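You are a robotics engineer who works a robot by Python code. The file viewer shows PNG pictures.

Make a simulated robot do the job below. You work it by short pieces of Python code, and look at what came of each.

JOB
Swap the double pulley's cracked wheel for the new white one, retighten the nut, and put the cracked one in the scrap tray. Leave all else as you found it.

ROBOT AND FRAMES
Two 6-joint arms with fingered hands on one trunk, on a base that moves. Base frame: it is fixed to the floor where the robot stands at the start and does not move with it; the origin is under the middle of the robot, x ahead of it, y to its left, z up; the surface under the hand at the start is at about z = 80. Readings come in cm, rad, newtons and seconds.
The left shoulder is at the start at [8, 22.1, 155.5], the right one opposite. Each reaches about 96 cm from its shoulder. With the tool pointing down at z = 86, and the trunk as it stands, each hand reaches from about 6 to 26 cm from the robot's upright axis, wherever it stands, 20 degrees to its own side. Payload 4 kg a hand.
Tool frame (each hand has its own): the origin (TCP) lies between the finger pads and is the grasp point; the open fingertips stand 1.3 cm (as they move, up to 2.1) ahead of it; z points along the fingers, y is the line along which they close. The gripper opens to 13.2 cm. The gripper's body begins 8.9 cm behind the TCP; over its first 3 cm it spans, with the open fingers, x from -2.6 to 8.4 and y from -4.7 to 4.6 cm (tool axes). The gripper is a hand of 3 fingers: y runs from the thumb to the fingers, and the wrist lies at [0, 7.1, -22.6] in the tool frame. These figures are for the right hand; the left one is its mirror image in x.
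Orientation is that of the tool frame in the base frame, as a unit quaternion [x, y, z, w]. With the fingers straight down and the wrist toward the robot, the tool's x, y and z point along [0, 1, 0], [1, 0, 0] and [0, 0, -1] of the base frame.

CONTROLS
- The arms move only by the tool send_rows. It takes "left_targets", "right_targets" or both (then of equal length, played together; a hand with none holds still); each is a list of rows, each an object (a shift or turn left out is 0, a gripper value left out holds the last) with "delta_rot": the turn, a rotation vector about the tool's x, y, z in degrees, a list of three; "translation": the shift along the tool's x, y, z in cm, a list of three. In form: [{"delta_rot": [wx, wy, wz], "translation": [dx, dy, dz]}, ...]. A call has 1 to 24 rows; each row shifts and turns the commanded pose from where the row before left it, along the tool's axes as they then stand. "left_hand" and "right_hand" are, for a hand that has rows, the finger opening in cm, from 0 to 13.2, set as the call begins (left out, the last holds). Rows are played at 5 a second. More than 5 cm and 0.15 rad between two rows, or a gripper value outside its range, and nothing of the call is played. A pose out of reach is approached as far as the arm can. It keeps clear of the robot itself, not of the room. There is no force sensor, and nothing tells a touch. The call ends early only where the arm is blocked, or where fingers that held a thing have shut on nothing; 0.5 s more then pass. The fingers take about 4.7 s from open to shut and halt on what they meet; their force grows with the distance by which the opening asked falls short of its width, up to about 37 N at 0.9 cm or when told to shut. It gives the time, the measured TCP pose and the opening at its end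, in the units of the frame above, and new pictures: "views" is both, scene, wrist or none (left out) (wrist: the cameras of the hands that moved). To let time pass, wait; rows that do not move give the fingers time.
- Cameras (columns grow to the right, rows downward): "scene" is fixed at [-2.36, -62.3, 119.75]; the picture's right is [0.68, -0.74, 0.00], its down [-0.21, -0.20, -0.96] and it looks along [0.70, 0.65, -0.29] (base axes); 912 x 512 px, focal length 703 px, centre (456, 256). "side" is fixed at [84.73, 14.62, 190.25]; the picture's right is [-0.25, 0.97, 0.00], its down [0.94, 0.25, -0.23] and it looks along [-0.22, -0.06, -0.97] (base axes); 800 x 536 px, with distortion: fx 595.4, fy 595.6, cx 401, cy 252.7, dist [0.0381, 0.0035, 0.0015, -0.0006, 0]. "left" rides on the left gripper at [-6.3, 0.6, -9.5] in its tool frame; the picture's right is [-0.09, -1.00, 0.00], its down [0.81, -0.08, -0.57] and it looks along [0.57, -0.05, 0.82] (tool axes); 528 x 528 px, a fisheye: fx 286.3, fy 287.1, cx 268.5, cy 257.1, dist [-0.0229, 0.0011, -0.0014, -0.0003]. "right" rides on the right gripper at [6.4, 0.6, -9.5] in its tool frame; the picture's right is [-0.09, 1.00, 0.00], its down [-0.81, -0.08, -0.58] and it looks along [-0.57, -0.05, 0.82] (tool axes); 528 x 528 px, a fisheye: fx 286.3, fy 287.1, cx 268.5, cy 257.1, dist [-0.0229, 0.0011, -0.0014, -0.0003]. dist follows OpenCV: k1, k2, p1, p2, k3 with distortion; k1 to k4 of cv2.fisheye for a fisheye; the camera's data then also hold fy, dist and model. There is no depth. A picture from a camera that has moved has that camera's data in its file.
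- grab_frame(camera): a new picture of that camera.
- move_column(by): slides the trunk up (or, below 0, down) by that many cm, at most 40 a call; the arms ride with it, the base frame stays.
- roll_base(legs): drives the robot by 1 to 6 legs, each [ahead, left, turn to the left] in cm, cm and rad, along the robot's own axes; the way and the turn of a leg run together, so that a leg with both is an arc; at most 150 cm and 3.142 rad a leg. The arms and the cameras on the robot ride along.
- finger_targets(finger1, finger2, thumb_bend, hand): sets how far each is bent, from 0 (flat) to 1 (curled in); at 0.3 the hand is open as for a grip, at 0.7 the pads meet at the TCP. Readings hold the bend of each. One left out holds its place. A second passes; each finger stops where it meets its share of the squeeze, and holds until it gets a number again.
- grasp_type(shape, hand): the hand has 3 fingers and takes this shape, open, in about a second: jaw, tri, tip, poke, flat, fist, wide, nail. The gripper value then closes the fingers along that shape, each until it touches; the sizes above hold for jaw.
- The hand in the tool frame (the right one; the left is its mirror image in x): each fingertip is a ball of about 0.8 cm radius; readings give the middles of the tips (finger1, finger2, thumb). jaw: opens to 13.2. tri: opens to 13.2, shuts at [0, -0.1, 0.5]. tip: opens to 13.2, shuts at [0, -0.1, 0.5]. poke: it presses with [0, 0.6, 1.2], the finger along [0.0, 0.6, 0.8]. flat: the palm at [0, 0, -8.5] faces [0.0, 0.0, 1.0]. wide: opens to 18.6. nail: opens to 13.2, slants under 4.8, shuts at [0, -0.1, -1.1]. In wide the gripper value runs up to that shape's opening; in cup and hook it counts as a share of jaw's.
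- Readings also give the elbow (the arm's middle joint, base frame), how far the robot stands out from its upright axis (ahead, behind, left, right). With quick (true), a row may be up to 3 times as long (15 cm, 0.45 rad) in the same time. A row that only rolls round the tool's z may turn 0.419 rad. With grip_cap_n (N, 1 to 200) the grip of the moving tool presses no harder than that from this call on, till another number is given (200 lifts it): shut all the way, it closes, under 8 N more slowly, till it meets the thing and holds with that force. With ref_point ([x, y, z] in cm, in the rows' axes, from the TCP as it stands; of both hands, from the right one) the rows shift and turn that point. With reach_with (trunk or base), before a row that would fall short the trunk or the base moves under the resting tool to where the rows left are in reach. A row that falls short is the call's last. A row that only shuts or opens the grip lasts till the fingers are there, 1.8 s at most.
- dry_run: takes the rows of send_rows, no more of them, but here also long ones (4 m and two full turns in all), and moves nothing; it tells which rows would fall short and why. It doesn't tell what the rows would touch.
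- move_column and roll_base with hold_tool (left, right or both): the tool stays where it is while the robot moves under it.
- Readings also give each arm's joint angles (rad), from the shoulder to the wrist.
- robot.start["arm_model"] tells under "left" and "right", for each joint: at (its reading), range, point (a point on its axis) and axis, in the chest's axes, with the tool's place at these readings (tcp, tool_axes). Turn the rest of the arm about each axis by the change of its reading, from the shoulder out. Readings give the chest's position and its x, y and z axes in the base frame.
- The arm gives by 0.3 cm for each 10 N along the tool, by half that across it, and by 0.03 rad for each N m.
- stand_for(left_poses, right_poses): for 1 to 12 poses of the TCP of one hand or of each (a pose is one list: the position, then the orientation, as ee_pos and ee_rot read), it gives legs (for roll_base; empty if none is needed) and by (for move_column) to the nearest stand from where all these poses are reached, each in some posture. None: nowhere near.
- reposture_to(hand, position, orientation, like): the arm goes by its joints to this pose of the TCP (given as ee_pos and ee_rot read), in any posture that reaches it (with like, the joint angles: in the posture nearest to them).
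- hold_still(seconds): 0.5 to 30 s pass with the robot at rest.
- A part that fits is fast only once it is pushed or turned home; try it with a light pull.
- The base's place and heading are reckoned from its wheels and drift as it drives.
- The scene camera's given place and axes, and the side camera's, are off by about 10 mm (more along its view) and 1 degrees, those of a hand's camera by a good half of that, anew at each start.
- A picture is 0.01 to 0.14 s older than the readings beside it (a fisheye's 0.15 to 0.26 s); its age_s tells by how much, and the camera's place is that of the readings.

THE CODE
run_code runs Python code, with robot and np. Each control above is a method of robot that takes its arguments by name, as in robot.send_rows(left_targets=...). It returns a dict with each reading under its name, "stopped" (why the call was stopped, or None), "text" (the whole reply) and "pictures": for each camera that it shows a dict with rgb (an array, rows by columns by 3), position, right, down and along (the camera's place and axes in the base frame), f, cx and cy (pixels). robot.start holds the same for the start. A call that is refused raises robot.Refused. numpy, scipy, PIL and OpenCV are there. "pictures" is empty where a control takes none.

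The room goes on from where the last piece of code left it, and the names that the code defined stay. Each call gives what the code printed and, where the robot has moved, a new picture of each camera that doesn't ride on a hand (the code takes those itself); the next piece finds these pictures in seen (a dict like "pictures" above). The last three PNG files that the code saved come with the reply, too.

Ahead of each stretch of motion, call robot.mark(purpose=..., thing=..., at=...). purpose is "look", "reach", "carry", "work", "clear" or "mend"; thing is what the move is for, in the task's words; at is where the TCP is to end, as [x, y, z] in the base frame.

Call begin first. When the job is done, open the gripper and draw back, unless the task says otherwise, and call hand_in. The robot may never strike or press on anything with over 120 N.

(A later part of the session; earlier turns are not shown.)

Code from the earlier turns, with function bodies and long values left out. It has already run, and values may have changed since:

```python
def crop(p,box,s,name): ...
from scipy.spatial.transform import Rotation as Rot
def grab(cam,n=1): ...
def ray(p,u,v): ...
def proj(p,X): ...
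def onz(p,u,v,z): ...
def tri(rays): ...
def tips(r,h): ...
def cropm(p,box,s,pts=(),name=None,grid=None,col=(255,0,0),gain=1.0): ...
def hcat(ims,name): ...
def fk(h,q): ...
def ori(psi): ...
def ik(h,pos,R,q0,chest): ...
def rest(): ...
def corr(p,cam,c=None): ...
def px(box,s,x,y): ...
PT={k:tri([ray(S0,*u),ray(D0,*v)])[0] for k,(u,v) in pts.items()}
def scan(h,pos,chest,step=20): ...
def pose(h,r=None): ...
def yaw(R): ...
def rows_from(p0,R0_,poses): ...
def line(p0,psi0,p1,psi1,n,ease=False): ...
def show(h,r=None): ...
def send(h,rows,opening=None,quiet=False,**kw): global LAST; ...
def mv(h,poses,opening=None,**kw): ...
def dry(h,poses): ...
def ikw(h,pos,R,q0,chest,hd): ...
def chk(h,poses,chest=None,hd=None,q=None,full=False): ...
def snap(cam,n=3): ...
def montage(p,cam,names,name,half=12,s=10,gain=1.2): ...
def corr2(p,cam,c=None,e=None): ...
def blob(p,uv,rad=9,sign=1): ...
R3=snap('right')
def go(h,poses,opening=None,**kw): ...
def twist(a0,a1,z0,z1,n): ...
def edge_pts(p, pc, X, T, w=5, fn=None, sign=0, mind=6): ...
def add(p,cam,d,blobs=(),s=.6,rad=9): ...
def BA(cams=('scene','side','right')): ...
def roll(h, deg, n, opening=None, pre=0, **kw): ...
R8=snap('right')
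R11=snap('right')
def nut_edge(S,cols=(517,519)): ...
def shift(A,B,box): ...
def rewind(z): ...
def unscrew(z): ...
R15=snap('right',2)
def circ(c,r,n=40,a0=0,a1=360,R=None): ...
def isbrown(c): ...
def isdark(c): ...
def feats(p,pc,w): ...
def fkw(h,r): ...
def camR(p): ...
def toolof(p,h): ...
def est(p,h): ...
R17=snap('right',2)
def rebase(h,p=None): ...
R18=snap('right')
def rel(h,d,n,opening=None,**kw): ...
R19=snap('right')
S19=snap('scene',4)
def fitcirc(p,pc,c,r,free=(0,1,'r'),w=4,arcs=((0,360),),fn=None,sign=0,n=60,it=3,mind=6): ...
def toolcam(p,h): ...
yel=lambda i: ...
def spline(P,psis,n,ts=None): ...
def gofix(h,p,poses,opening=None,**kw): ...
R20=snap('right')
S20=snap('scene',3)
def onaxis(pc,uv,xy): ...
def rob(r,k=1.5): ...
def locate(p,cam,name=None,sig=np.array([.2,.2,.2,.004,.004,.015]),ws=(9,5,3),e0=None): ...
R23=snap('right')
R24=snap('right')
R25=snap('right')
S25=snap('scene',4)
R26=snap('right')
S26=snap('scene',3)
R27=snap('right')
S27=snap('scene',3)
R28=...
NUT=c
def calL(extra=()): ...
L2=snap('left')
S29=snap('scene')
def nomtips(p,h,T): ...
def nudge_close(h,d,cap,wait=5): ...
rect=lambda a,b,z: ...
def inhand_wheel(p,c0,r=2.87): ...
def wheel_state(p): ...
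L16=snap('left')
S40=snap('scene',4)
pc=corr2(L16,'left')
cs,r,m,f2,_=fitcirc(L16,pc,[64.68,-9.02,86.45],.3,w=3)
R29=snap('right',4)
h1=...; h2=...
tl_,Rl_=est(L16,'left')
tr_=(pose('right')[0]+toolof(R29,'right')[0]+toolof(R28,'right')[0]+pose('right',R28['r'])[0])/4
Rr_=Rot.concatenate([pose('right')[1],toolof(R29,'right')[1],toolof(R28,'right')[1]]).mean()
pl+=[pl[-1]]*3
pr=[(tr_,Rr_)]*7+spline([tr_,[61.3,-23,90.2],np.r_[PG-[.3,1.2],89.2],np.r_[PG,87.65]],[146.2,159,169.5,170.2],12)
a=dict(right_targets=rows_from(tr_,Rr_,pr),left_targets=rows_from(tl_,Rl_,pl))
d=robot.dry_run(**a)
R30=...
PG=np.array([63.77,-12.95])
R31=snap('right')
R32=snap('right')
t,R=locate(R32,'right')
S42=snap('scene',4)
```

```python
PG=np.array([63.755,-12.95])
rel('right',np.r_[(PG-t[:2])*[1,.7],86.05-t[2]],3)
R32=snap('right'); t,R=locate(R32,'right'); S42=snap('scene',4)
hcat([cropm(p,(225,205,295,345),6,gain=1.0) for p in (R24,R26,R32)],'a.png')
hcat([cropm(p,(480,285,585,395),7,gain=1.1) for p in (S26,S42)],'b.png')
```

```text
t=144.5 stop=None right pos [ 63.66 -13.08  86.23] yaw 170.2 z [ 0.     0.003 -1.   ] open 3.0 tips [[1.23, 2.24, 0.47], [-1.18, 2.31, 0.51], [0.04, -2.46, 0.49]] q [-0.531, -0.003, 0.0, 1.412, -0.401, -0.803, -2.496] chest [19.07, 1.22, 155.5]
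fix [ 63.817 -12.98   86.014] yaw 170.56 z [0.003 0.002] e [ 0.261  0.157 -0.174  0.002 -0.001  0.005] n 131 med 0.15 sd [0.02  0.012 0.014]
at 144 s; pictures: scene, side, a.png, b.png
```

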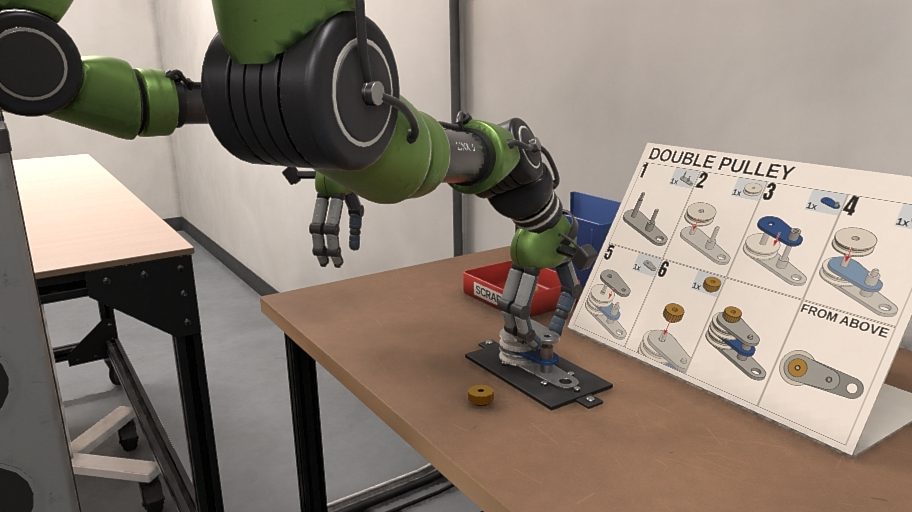

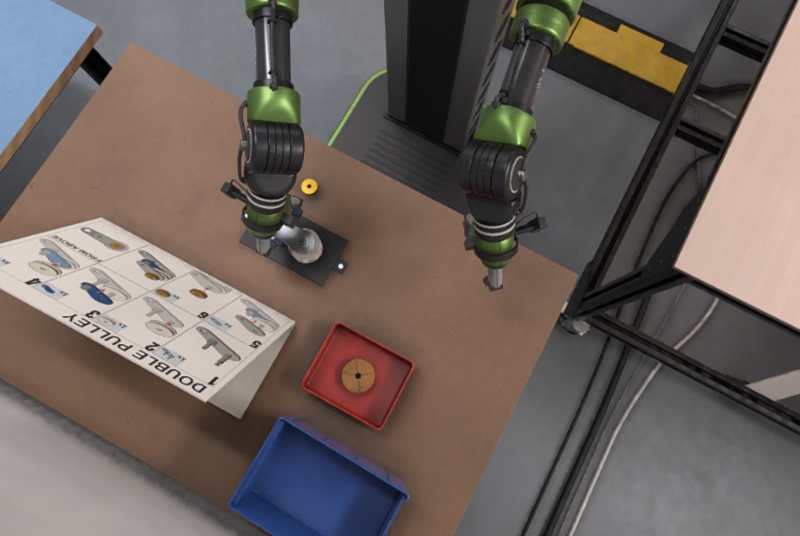

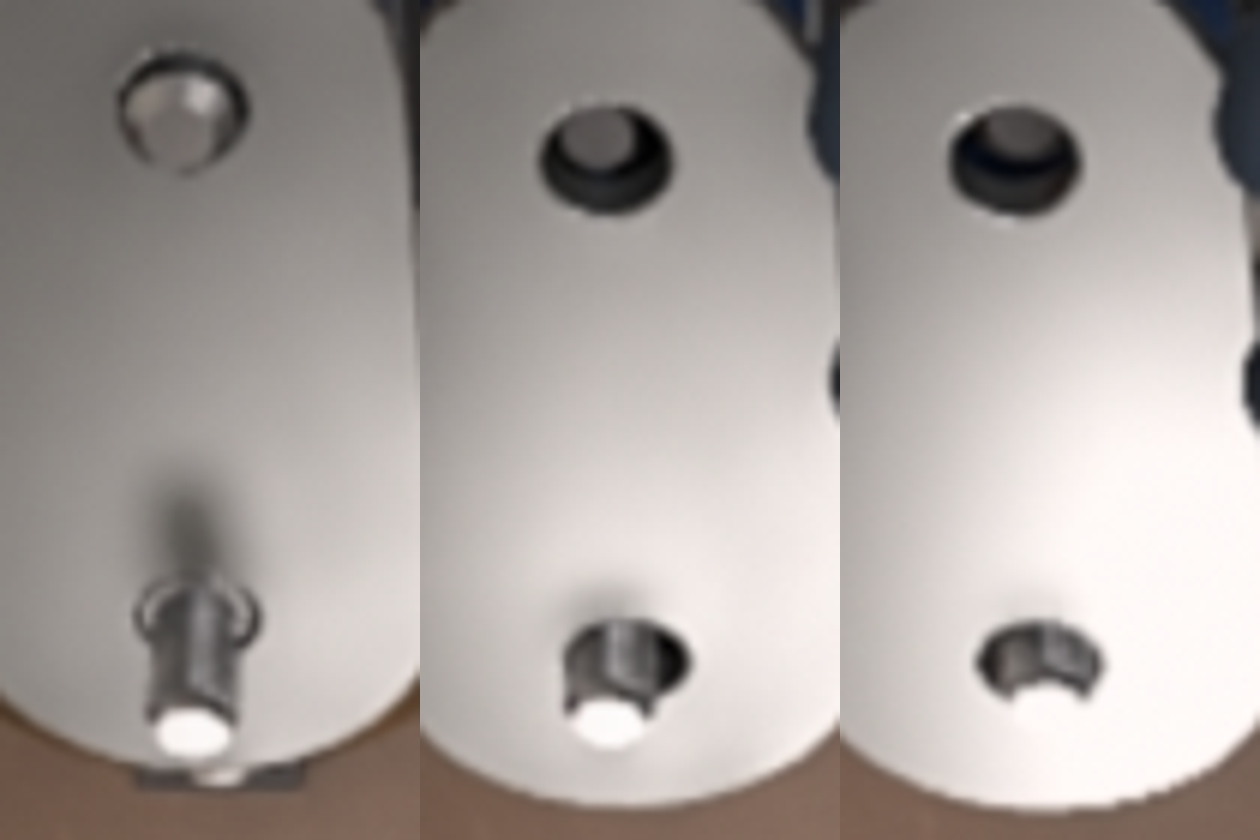

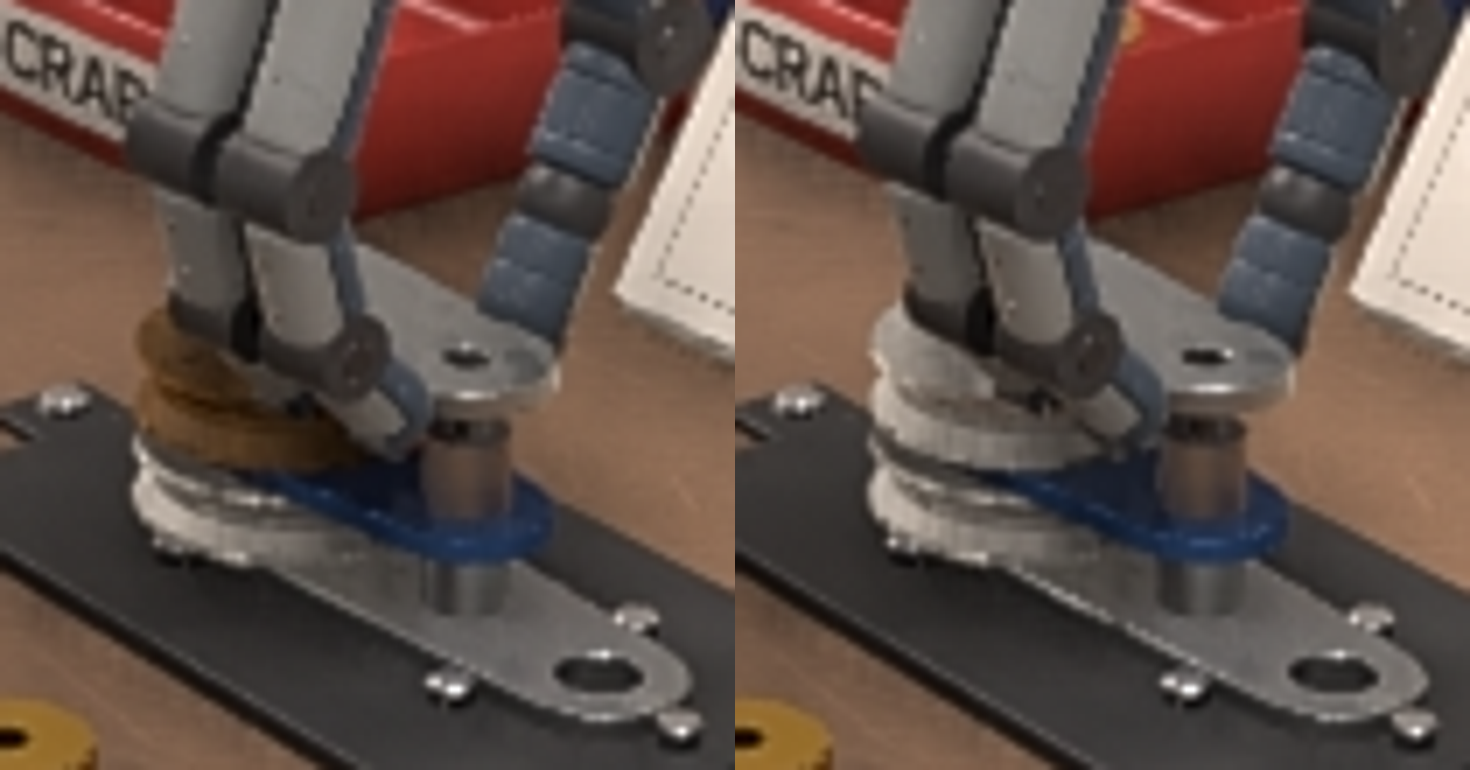

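```python
rel('right',[-.07,.02,-.8],3)
R33=snap('right'); t,R=locate(R33,'right'); S43=snap('scene',4)
hcat([cropm(p,(225,205,295,345),6,gain=1.0) for p in (R24,R25,R33)],'a.png')
hcat([cropm(p,(480,285,585,395),7,gain=1.1) for p in (S25,S43)],'b.png')
```

```text
t=145.5 stop=None right pos [ 63.62 -13.1   85.57] yaw 170.2 z [ 0.003  0.003 -1.   ] open 3.0 tips [[1.15, 2.17, 0.55], [-1.18, 2.31, 0.51], [0.04, -2.46, 0.49]] q [-0.531, 0.002, 0.0, 1.384, -0.412, -0.78, -2.482] chest [19.08, 1.22, 155.51]
fix [ 63.683 -13.036  85.305] yaw 170.52 z [0.001 0.002] e [ 0.114  0.085 -0.125  0.     0.001  0.005] n 131 med 0.21 sd [0.018 0.011 0.013]
at 146 s; pictures: scene, side, a.png, b.png
```

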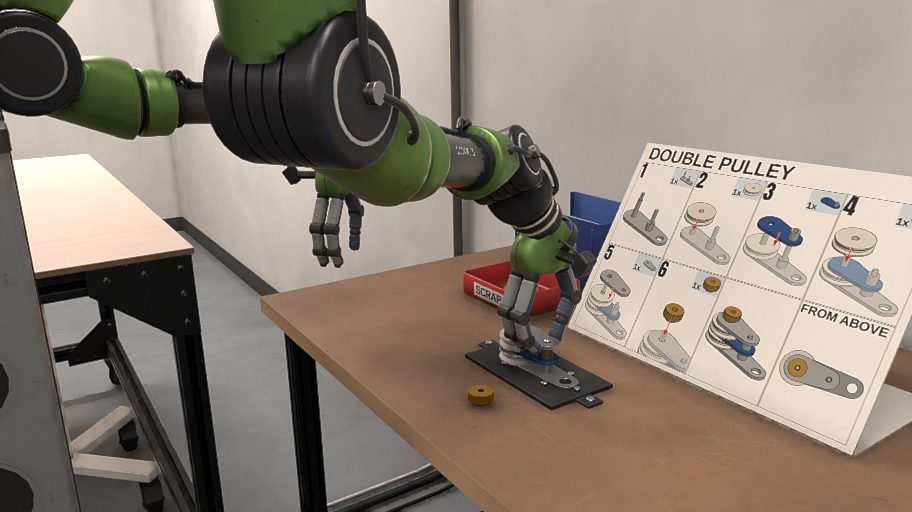

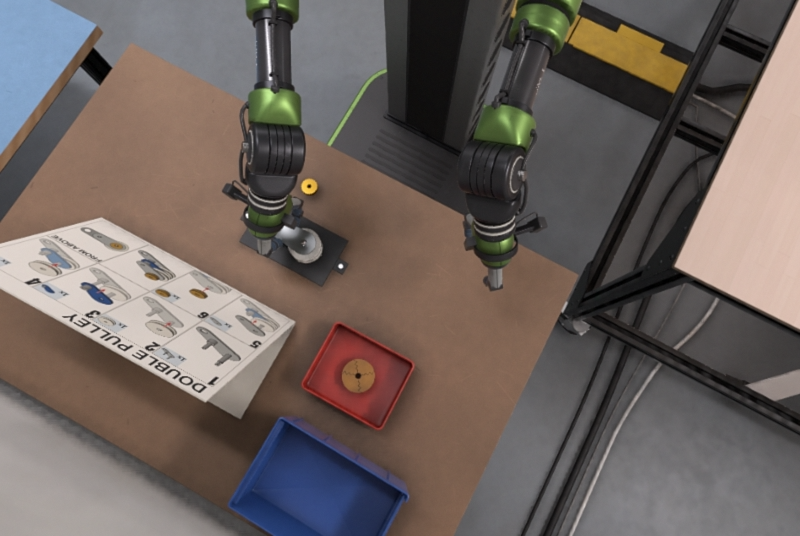

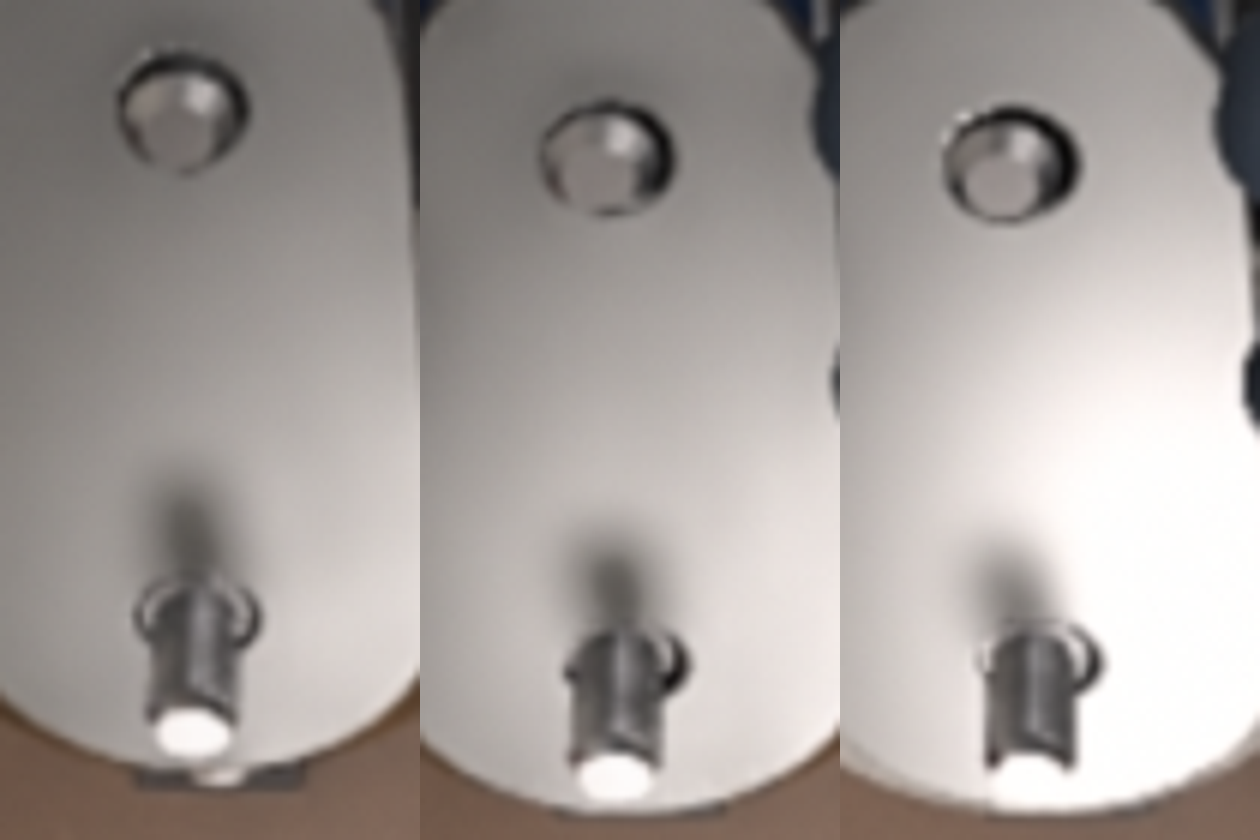

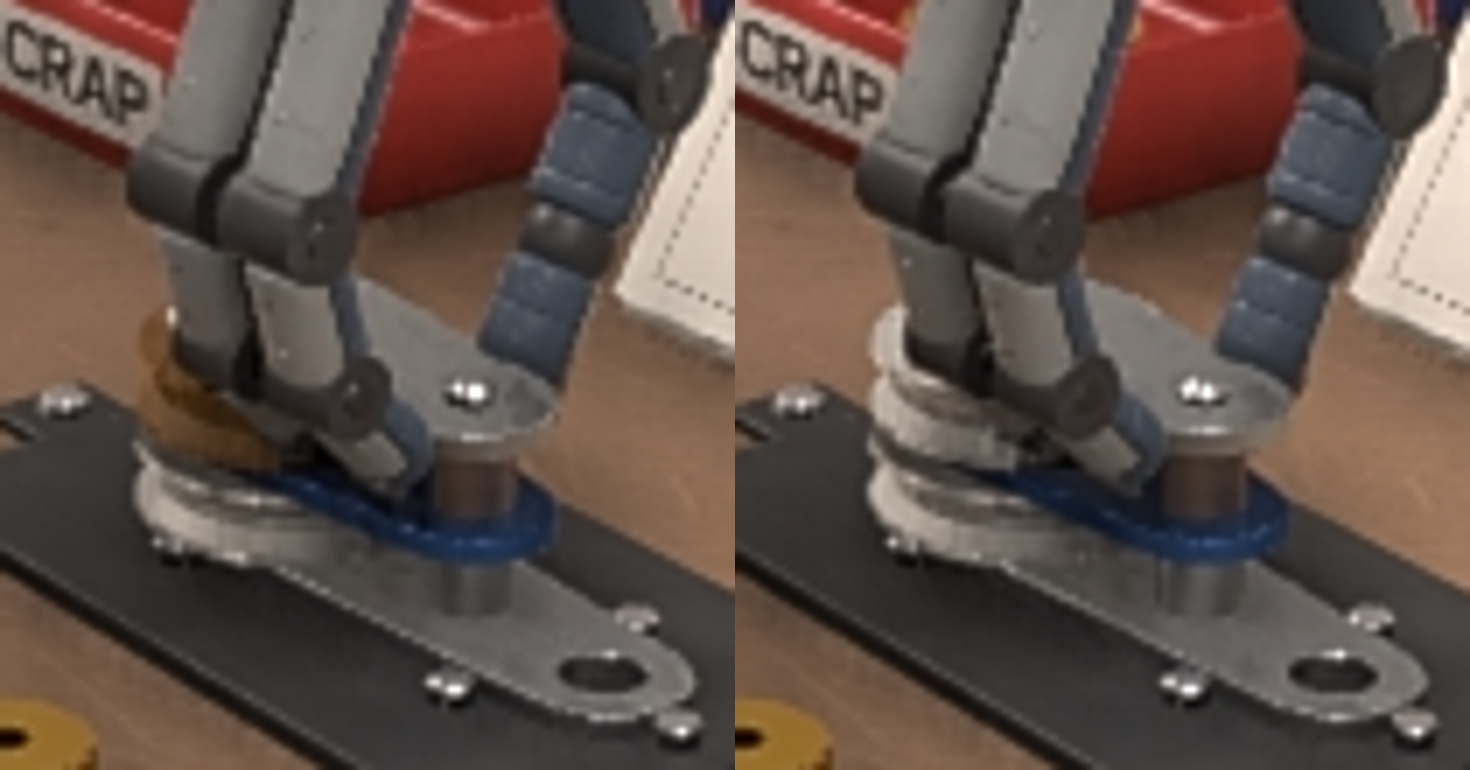

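```python
robot.mark(purpose='clear',thing='top plate',at=[63.7,-13,88])
send('right',[{}],opening=4.6)
R34=snap('right',4); t,R=locate(R34,'right'); pc=corr2(R34,'right')
def studray(p,h):
    pc=corr2(p,h); c,r,m,f,_=fitcirc(p,pc,[64.66,-9.03,86.45],.3,w=3,sign=0); return c,r,m,ray(pc,*proj(pc,c)[0]),f
a=studray(R26,'right'); b=studray(L2,'left'); print(a[:3],b[:3],tri([a[3],b[3]]))
for k,p in (('R23',R23),('R24',R24),('R34',R34)):
    s=studray(p,'right'); print(k,s[:3],'eye',fitcirc(p,corr2(p,'right'),PT['eye']+[0,-.08,0],.8,w=4)[0])
for k,p,z in (('R3',R3,86.88),('R8',R8,87.0),('R11',R11,87.115),('R15',R15,87.23),('R17',R17,87.35),('R18',R18,87.74),('R19',R19,89.23)):
    print(k,'eye',fitcirc(p,corr2(p,'right'),PT['eye']+[0,-.08,0],.8,w=4)[0],'nut',fitcirc(p,corr2(p,'right'),[64.68,-9.08,z],.41)[:2])
NG=NUT[:2]+[.11,0]
robot.mark(purpose='reach',thing='nut',at=[float(NG[0]),float(NG[1]),81.7])
path=[(t+[0,0,dz],ori(170.5)) for dz in (.6,1.6,2.7)]+spline([t+[0,0,2.7],[61,-12.8,88.8],[56,-12.3,88],[53.7,-12.1,85.8],np.r_[NG,83.7]],[170.5,174,180,183,184],8)
gofix('right',R34,path)
R35=snap('right'); S44=snap('scene',4); locate(R35,'right')
hcat([cropm(R24,(225,205,295,355),6),cropm(R34,(225,205,295,355),6,s[4][::4])],'a.png')
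hcat([cropm(S19,(480,285,585,395),7,gain=1.1),cropm(S44,(480,285,585,395),7,gain=1.1)],'b.png')
cropm(R35,(0,0,528,528),2,name='c.png',gain=1.2)
```

```text
t=146.7 stop=None right pos [ 63.58 -13.09  85.54] yaw 170.2 z [ 0.003  0.003 -1.   ] open 4.49 tips [[1.19, 3.2, 0.52], [-1.23, 3.14, 0.53], [0.01, -3.24, 0.35]] q [-0.531, 0.002, 0.0, 1.384, -0.412, -0.78, -2.482] chest [19.07, 1.22, 155.51]
fix [ 63.648 -13.018  85.23 ] yaw 170.46 z [0.    0.001] e [ 0.11   0.093 -0.179 -0.     0.001  0.004] n 137 med 0.20 sd [0.018 0.011 0.013]
(array([64.639, -9.006, 86.45 ]), np.float64(0.31109631819945127), 0.13567385664462067) (array([64.698, -9.002, 86.45 ]), np.float64(0.29979721093101047), 0.09200905919116967) (array([64.67 , -9.   , 86.442]), [0.028, 0.028])
R23 (array([64.65 , -9.053, 86.45 ]), np.float64(0.31254540813789444), 0.08719857388485956) eye [ 62.629 -17.607  81.39 ]
R24 (array([64.652, -9.064, 86.45 ]), np.float64(0.3112560686714038), 0.14664170483952688) eye [ 62.625 -17.615  81.39 ]
R34 (array([64.681, -8.945, 86.45 ]), np.float64(0.36885656725300797), 0.2888642902862749) eye [ 62.538 -17.551  81.39 ]
R3 eye [ 62.635 -17.506  81.39 ] nut (array([64.645, -9.064, 86.88 ]), np.float64(0.41262678343622605))
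R8 eye [ 62.669 -17.554  81.39 ] nut (array([64.675, -9.115, 87.   ]), np.float64(0.4138883236124883))
R11 eye [ 62.698 -17.492  81.39 ] nut (array([64.699, -9.063, 87.115]), np.float64(0.40897151567672874))
R15 eye [ 62.692 -17.488  81.39 ] nut (array([64.726, -9.063, 87.23 ]), np.float64(0.40972102749222133))
R17 eye [ 62.652 -17.589  81.39 ] nut (array([64.692, -9.176, 87.35 ]), np.float64(0.4129845443865869))
R18 eye [ 62.643 -17.603  81.39 ] nut (array([64.657, -9.264, 87.74 ]), np.float64(0.4135738095867652))
R19 eye [ 62.647 -17.599  81.39 ] nut (array([64.664, -9.209, 89.23 ]), np.float64(0.41605012654018364))
t=149.4 stop=None right pos [ 53.37 -12.29  83.78] yaw -176.4 z [-0.004 -0.002 -1.   ] open 4.45 tips [[1.19, 3.2, 0.52], [-1.23, 3.14, 0.53], [0.01, -3.24, 0.35]] q [-0.616, -0.243, 0.0, 1.573, -0.312, -0.684, -2.66] chest [19.03, 1.21, 155.51]
fix [ 53.428 -12.145  83.987] yaw -176.27 z [-0.009 -0.004] e [0.146 0.016 0.278 0.    0.002 0.001] n 116 med 0.21 sd [0.017 0.026 0.039]
at 149 s; pictures: scene, side, a.png, b.png, c.png
```

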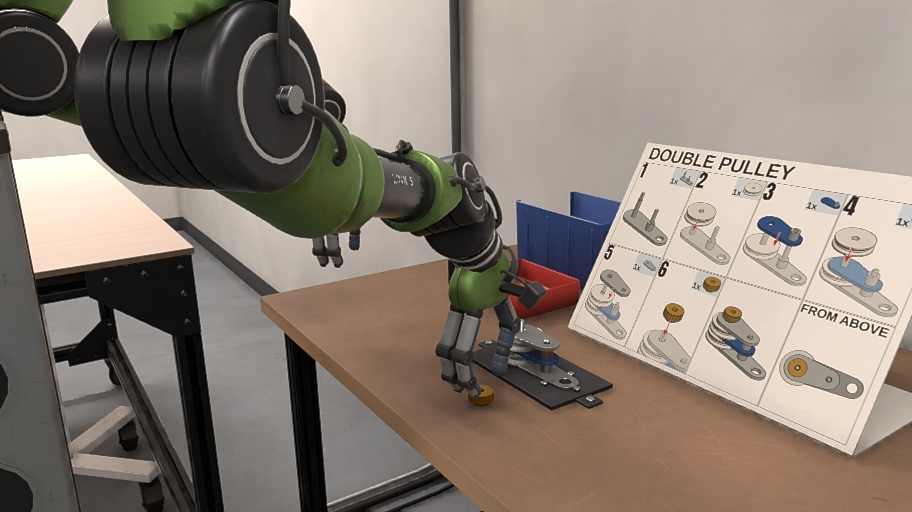

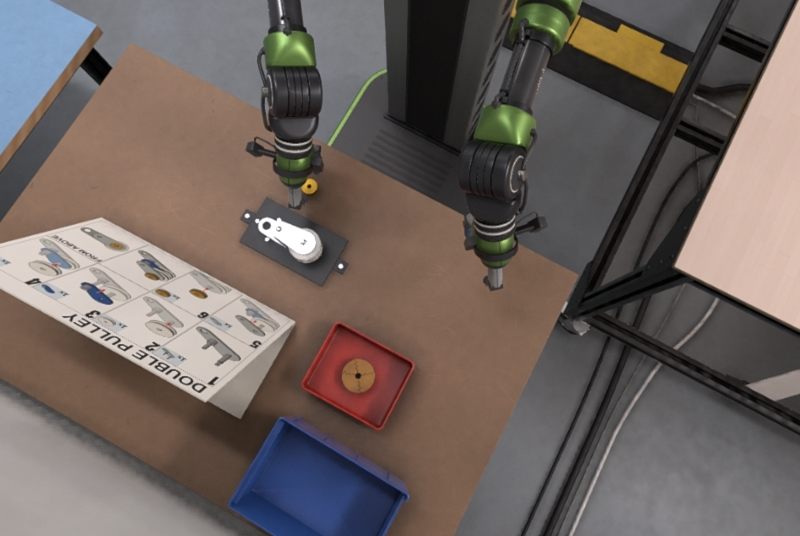

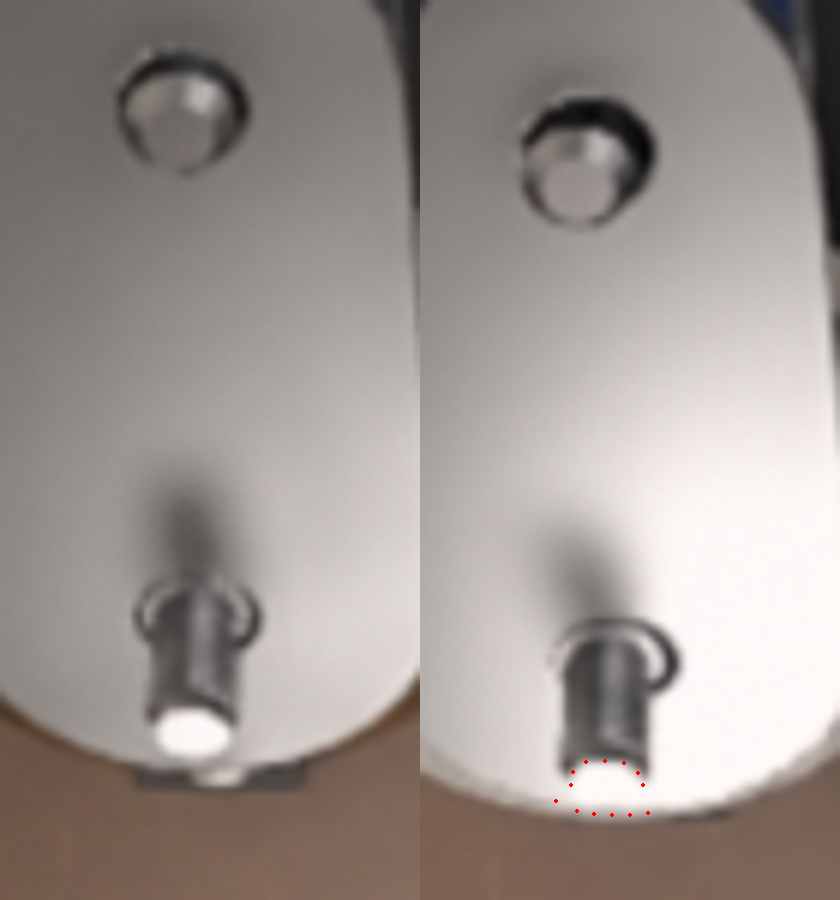

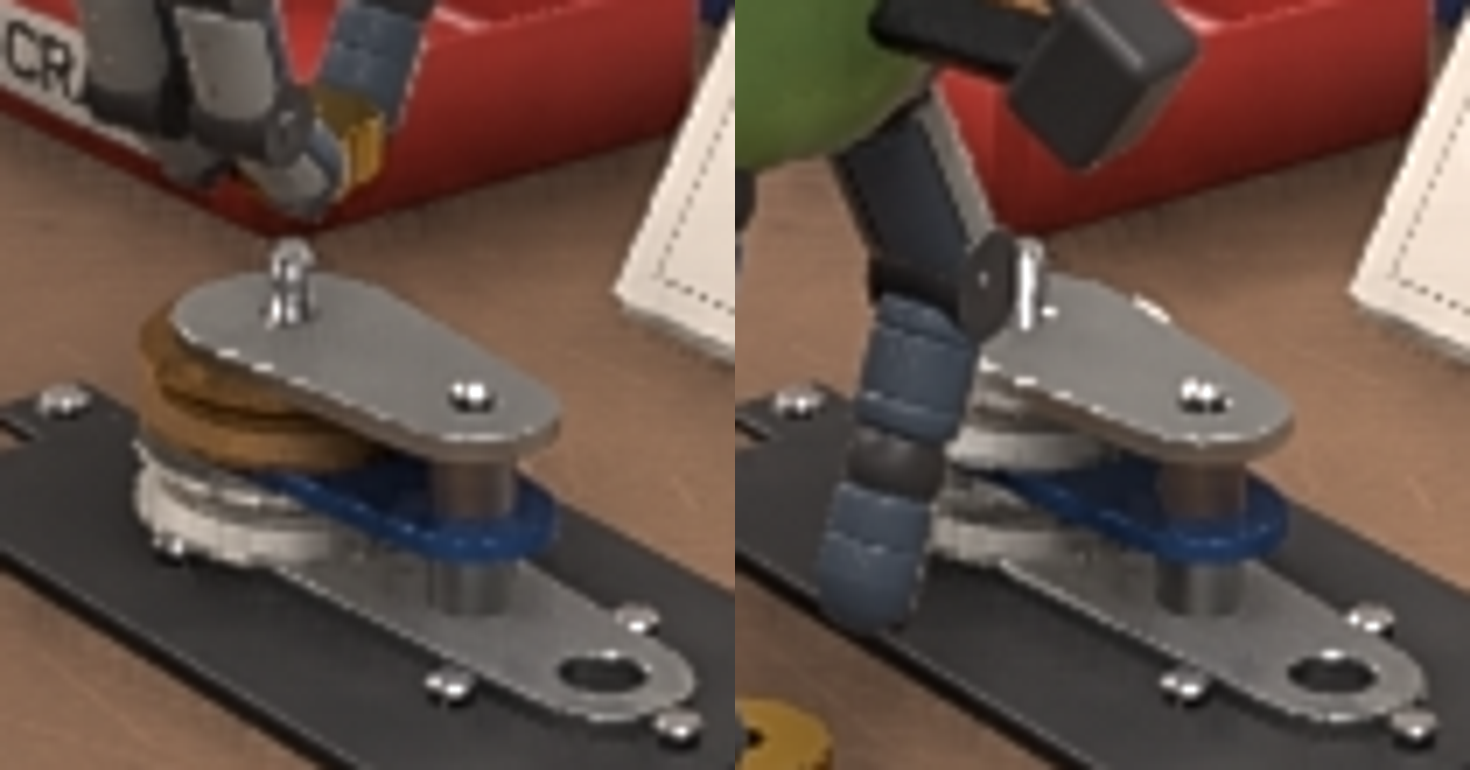

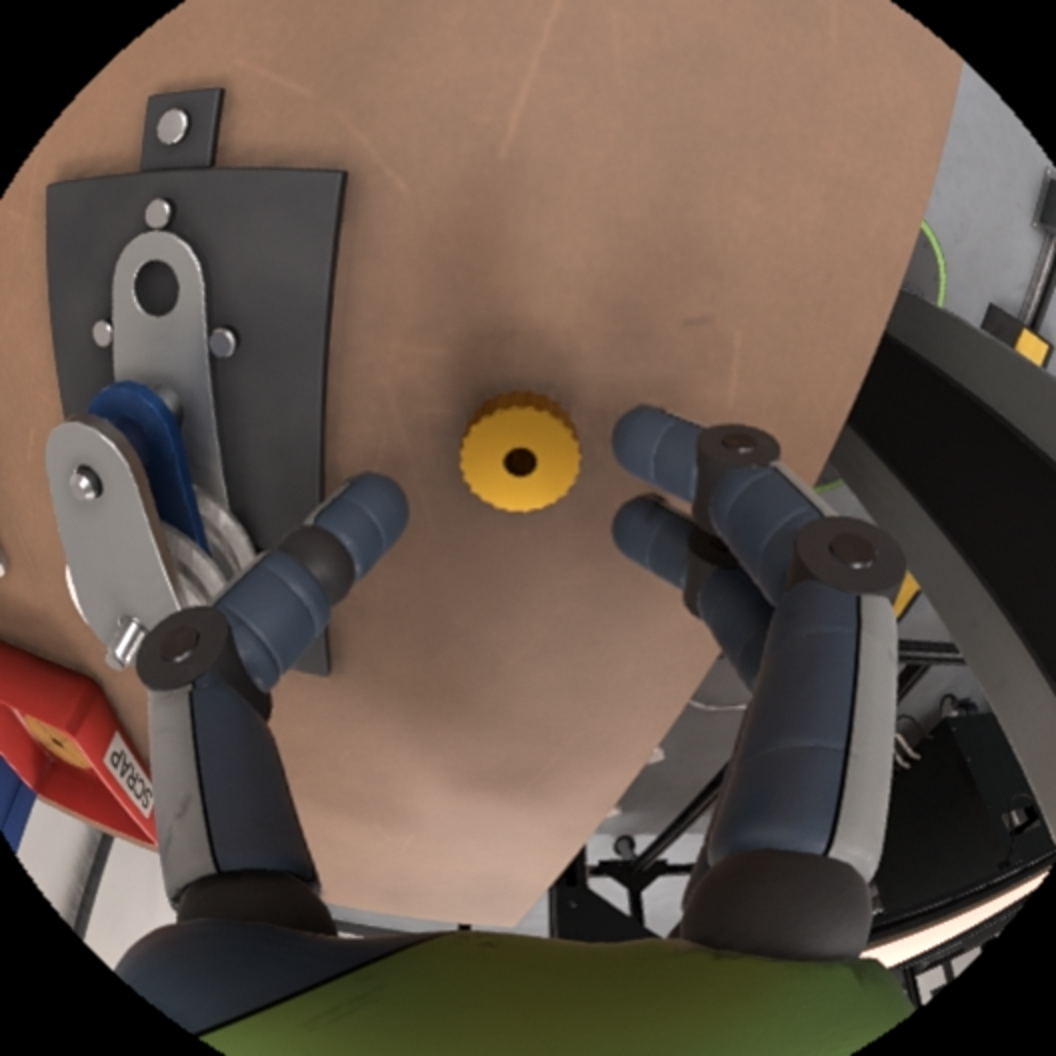

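```python
def inhand_nut(p,c0,arcs=((205,335),(55,125)),r=1.5):
    pc=toolcam(p,'right'); h=fitcirc(p,pc,c0,.41,w=6)
    o=fitcirc(p,pc,h[0],r,arcs=arcs,w=3,n=120,fn=lambda i:i[...,1]*1.0-i[...,2]*.8); return h[0],round(h[1],4),o[0],round(o[1],3)
for k,p,z in (('R3',R3,.2),('R17',R17,.2),('R19',R19,.2),('R20',R20,.2),('R35',R35,-1.95)): print(k,inhand_nut(p,[.13,0,z]))
h=inhand_nut(R35,[.13,0,-1.95])[0]; d=np.array([h[1]-.02,h[0]-.12,1.97]); print(d)
if np.abs(d[:2]).max()<.4:
    send('right',[{'translation':[float(v) for v in d/3]}]*3)
    R36=snap('right',2); print(inhand_nut(R36,[.13,0,.05]))
    send('right',[{}],opening=0,grip_cap_n=10)
R37=snap('right'); S45=snap('scene',4); print(inhand_nut(R37,[.13,0,.2]))
u,v=proj(corr(S45,'scene'),[53.3,-12,81])[0].astype(int)
hcat([cropm(p,(u-30,v-40,u+30,v+30),8,gain=1.2) for p in (S20,S43,S45)],'b.png')
hcat([cropm(p,(205,195,310,300),4.5,gain=1.4) for p in (R20,R36,R37)],'c.png')
```

```text
R3 (array([0.014, 0.028, 0.2  ]), np.float64(0.4164), array([0.007, 0.063, 0.2  ]), np.float64(1.493))
R17 (array([ 0.232, -0.003,  0.2  ]), np.float64(0.4164), array([0.227, 0.034, 0.2  ]), np.float64(1.482))
R19 (array([0.117, 0.011, 0.2  ]), np.float64(0.4255), array([0.113, 0.029, 0.2  ]), np.float64(1.52))
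R20 (array([0.139, 0.008, 0.2  ]), np.float64(0.4186), array([0.128, 0.03 , 0.2  ]), np.float64(1.515))
R35 (array([ 0.258, -0.044, -1.95 ]), np.float64(0.408), array([ 0.248, -0.026, -1.95 ]), np.float64(1.477))
[-0.064  0.138  1.97 ]
t=150.5 stop=None right pos [ 53.27 -12.15  81.73] yaw -176.4 z [-0.004 -0.002 -1.   ] open 4.45 tips [[1.19, 3.2, 0.52], [-1.23, 3.14, 0.53], [0.01, -3.24, 0.35]] q [-0.62, -0.227, 0.0, 1.497, -0.34, -0.628, -2.621] chest [19.01, 1.21, 155.51]
(array([ 0.115, -0.102,  0.05 ]), np.float64(0.4185), array([ 0.108, -0.08 ,  0.05 ]), np.float64(1.516))
t=152.1 stop=None right pos [ 53.2  -11.97  81.7 ] yaw -176.4 z [-0.004 -0.002 -1.   ] open 1.99 tips [[1.2, 1.85, 0.49], [-1.18, 1.93, 0.5], [0.0, -1.84, 0.43]] q [-0.621, -0.227, 0.0, 1.496, -0.342, -0.628, -2.62] chest [19.02, 1.21, 155.5]
(array([ 0.329, -0.035,  0.2  ]), np.float64(0.4119), array([ 0.292, -0.012,  0.2  ]), np.float64(1.495))
at 152 s; pictures: scene, side, b.png, c.png
```

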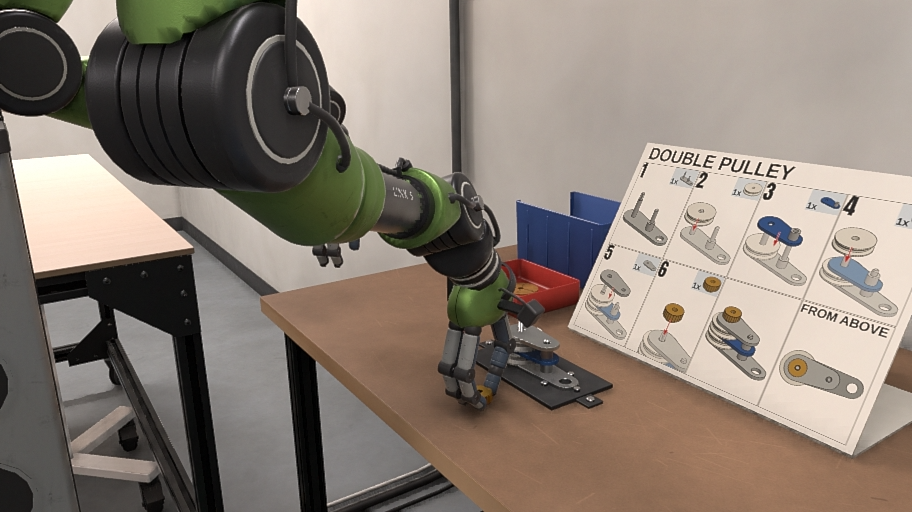

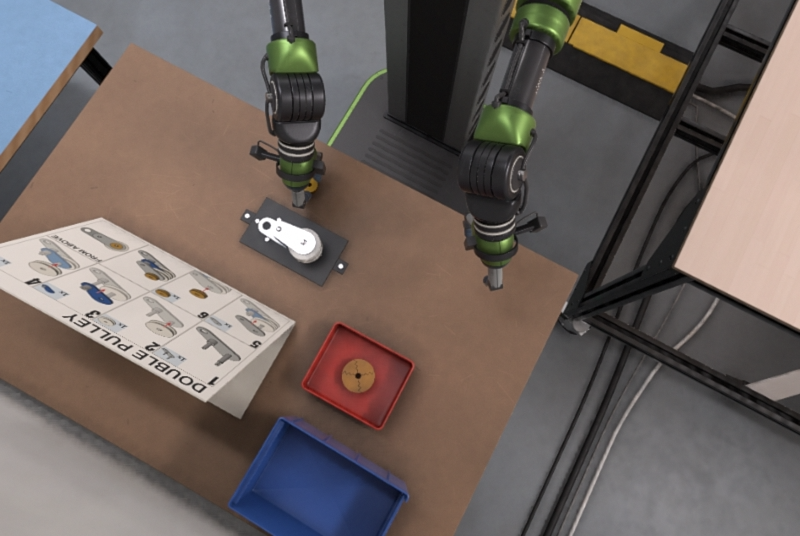

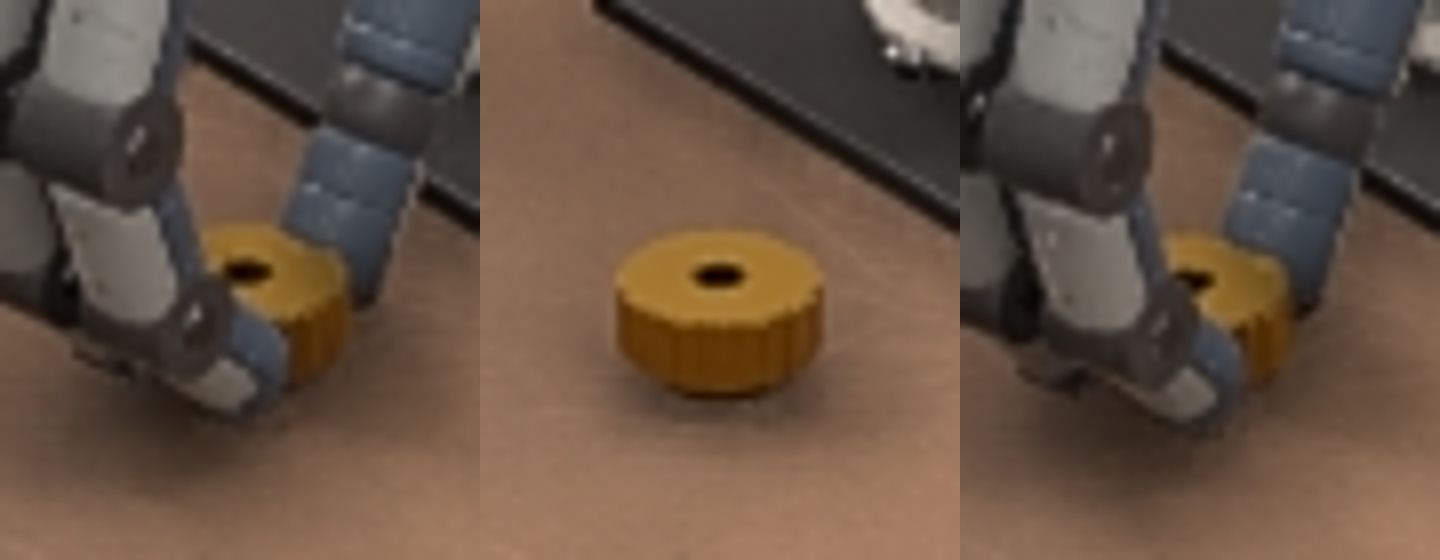

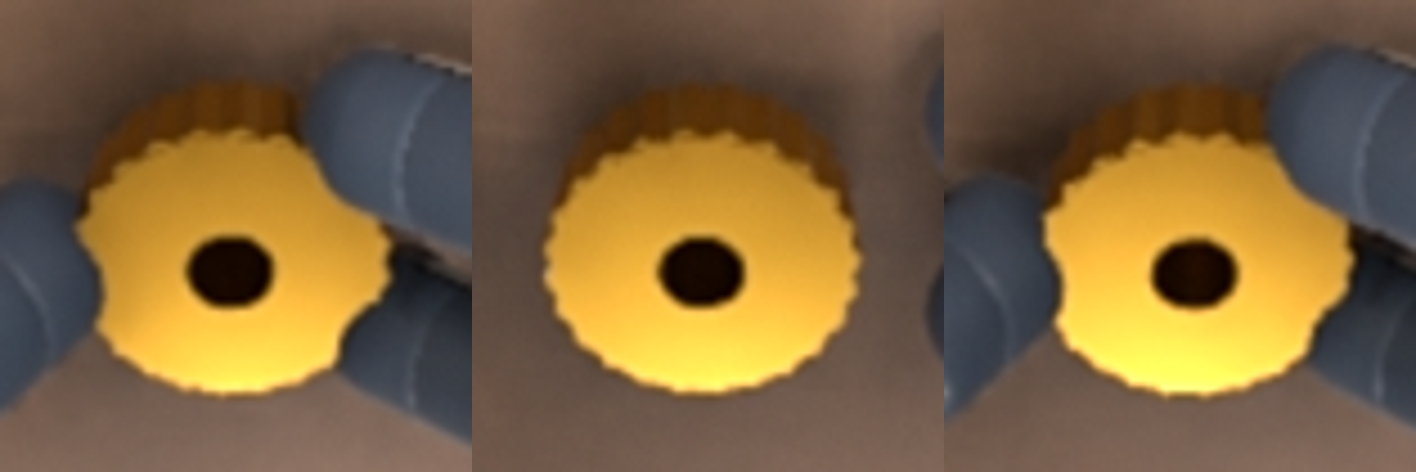

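```python
def nut_overlay(p,c,tilt=(0,0),H=1.2):
    Rt=Rot.from_rotvec([tilt[0],tilt[1],0]); pc=toolcam(p,'right')
    return proj(pc,np.vstack([circ(c,1.5,36,R=Rt)[0],circ(c+Rt.apply([0,0,-H]),1.5,18,0,180,R=Rt)[0]]))
hcat([cropm(R36,(210,205,300,290),8,nut_overlay(R36,np.array([.13,0,.2])),gain=1.7),cropm(R37,(215,205,305,290),8,nut_overlay(R37,np.array([.329,-.035,.2])),gain=1.7)],'c.png')
S45=snap('scene',8)
hcat([cropm(p,(u-20,v-20,u+20,v+18),17,gain=1.5) for p in (S43,S45)],'b.png')
L18=snap('left',6); uu,vv=proj(corr2(L18,'left'),[53.1,-12,81.2])[0]; print(uu,vv)
```

```text
99.80254180496999 354.0444186118883
at 152 s; pictures: c.png, b.png
```

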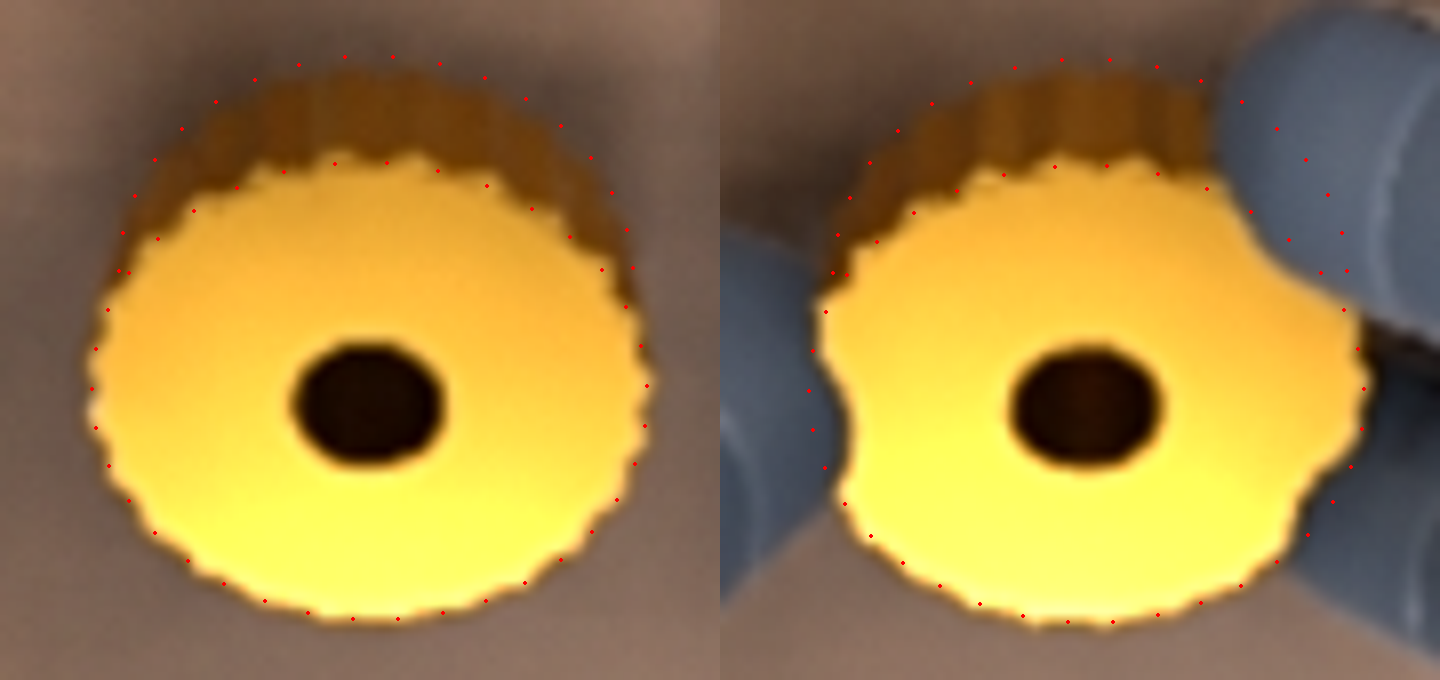

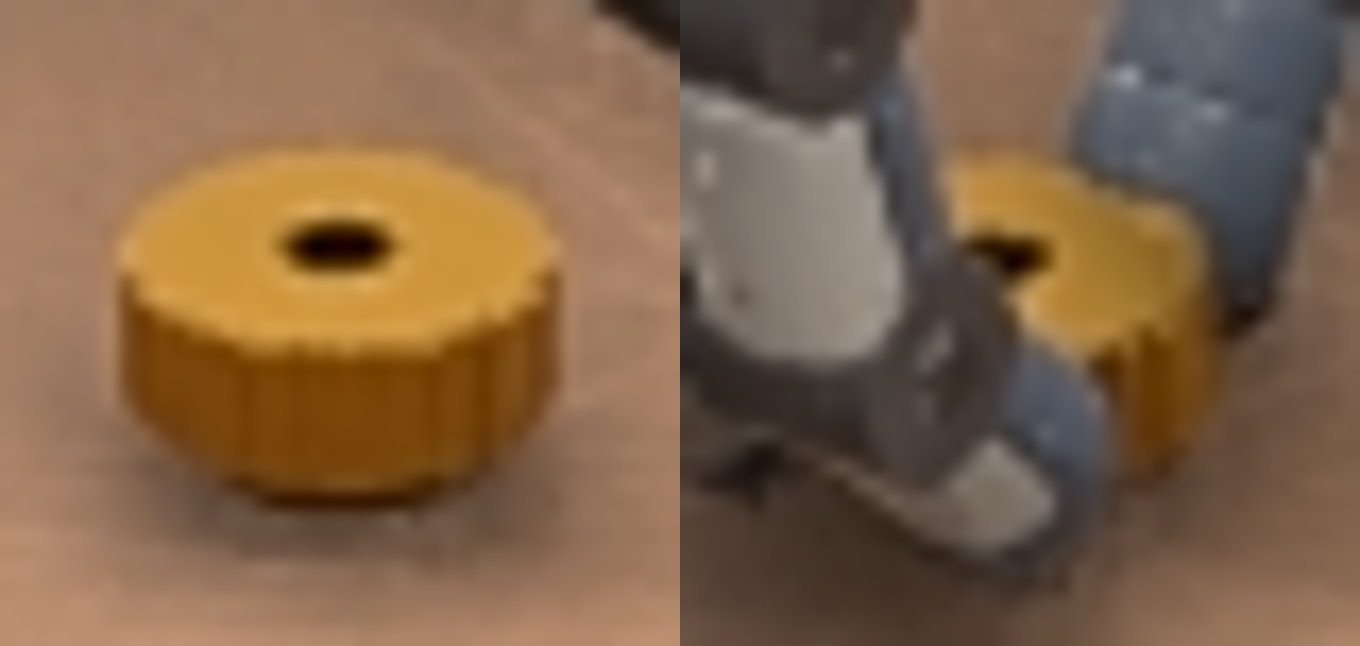

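```python
print('stud R34',onz(corr2(R34,'right'),*px((225,205),6,606-420,786),86.45),'R24',onz(corr2(R24,'right'),*px((225,205),6,193,733),86.45))
ST=np.array([64.63,-9.02])
def nut_state(p,z=.2):
    t,R=locate(p,'right'); h=inhand_nut(p,[.25,0,z])[0]; top=t+R.apply([h[1],h[0],-z]); bot=t+R.apply([h[1],h[0],1.65-z])
    print('in hand',h,'top',top,'bottom',bot,'eye',fitcirc(p,corr2(p,'right'),PT['eye']+[0,-.05,0],.8,w=4)[0]); return bot,np.array([h[1],h[0],0])
nut_state(R18); nut_state(R19)
G=ST-ori(184).apply([-.035,.33,0])[:2]
robot.mark(purpose='carry',thing='nut',at=[float(G[0]),float(G[1]),87.2])
t=(pose('right')[0]+toolof(R37,'right')[0]+toolof(R36,'right')[0]+pose('right',R36['r'])[0])/4; R=pose('right')[1]; print(t)
G2=G-[.08,.08]
path=spline([t,t+[0,0,1.5],[55,-11.6,87.3],[60.5,-10.2,89.7],np.r_[G2-[.3,.07],89.4],np.r_[G2,88.55]],[183.6]*6,12)
send('right',rows_from(t,R,path))
R38=snap('right'); S46=snap('scene',5); b,NC=nut_state(R38); L19=snap('left',5)
hcat([cropm(p,(485,280,565,360),9,gain=1.2) for p in (S19,S46)],'b.png')
hcat([cropm(p,(205,185,310,300),6,gain=1.2) for p in (R19,R38)],'c.png')
cropm(L19,(140,370,210,450),10,name='a.png',gain=1.3)
```

```text
stud R34 [64.662 -8.994 86.45 ] R24 [64.643 -9.08  86.45 ]
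fix [64.805 -9.144 87.339] yaw -176.33 z [-0.003 -0.007] e [ 0.141  0.007 -0.177 -0.001 -0.    -0.008] n 118 med 0.13 sd [0.028 0.021 0.023]
in hand [ 0.137 -0.026  0.2  ] top [64.667 -9.125 87.539] bottom [64.662 -9.137 85.889] eye [ 62.643 -17.603  81.39 ]
fix [64.79  -9.049 88.826] yaw -175.62 z [-0.004 -0.005] e [ 0.009  0.165 -0.161 -0.     0.     0.006] n 125 med 0.11 sd [0.032 0.026 0.021]
in hand [0.117 0.011 0.2  ] top [64.675 -9.068 89.027] bottom [64.668 -9.076 87.377] eye [ 62.647 -17.6    81.39 ]
[ 53.19  -12.049  81.741]
t=155.0 stop=None right pos [64.8  -9.09 88.62] yaw -176.4 z [ 0.006 -0.003 -1.   ] open 1.99 tips [[1.2, 1.85, 0.49], [-1.18, 1.93, 0.5], [0.04, -1.68, 0.36]] q [-0.585, 0.026, 0.0, 1.454, -0.25, -0.812, -2.758] chest [19.08, 1.22, 155.51]
fix [64.719 -9.083 88.668] yaw -176.11 z [ 0.004 -0.005] e [ 0.014 -0.062  0.051 -0.002  0.     0.006] n 126 med 0.13 sd [0.032 0.025 0.022]
in hand [ 0.348 -0.061  0.2  ] top [64.366 -9.045 88.867] bottom [64.372 -9.053 87.217] eye [ 62.56  -17.539  81.39 ]
at 155 s; pictures: scene, side, b.png, c.png, a.png
```

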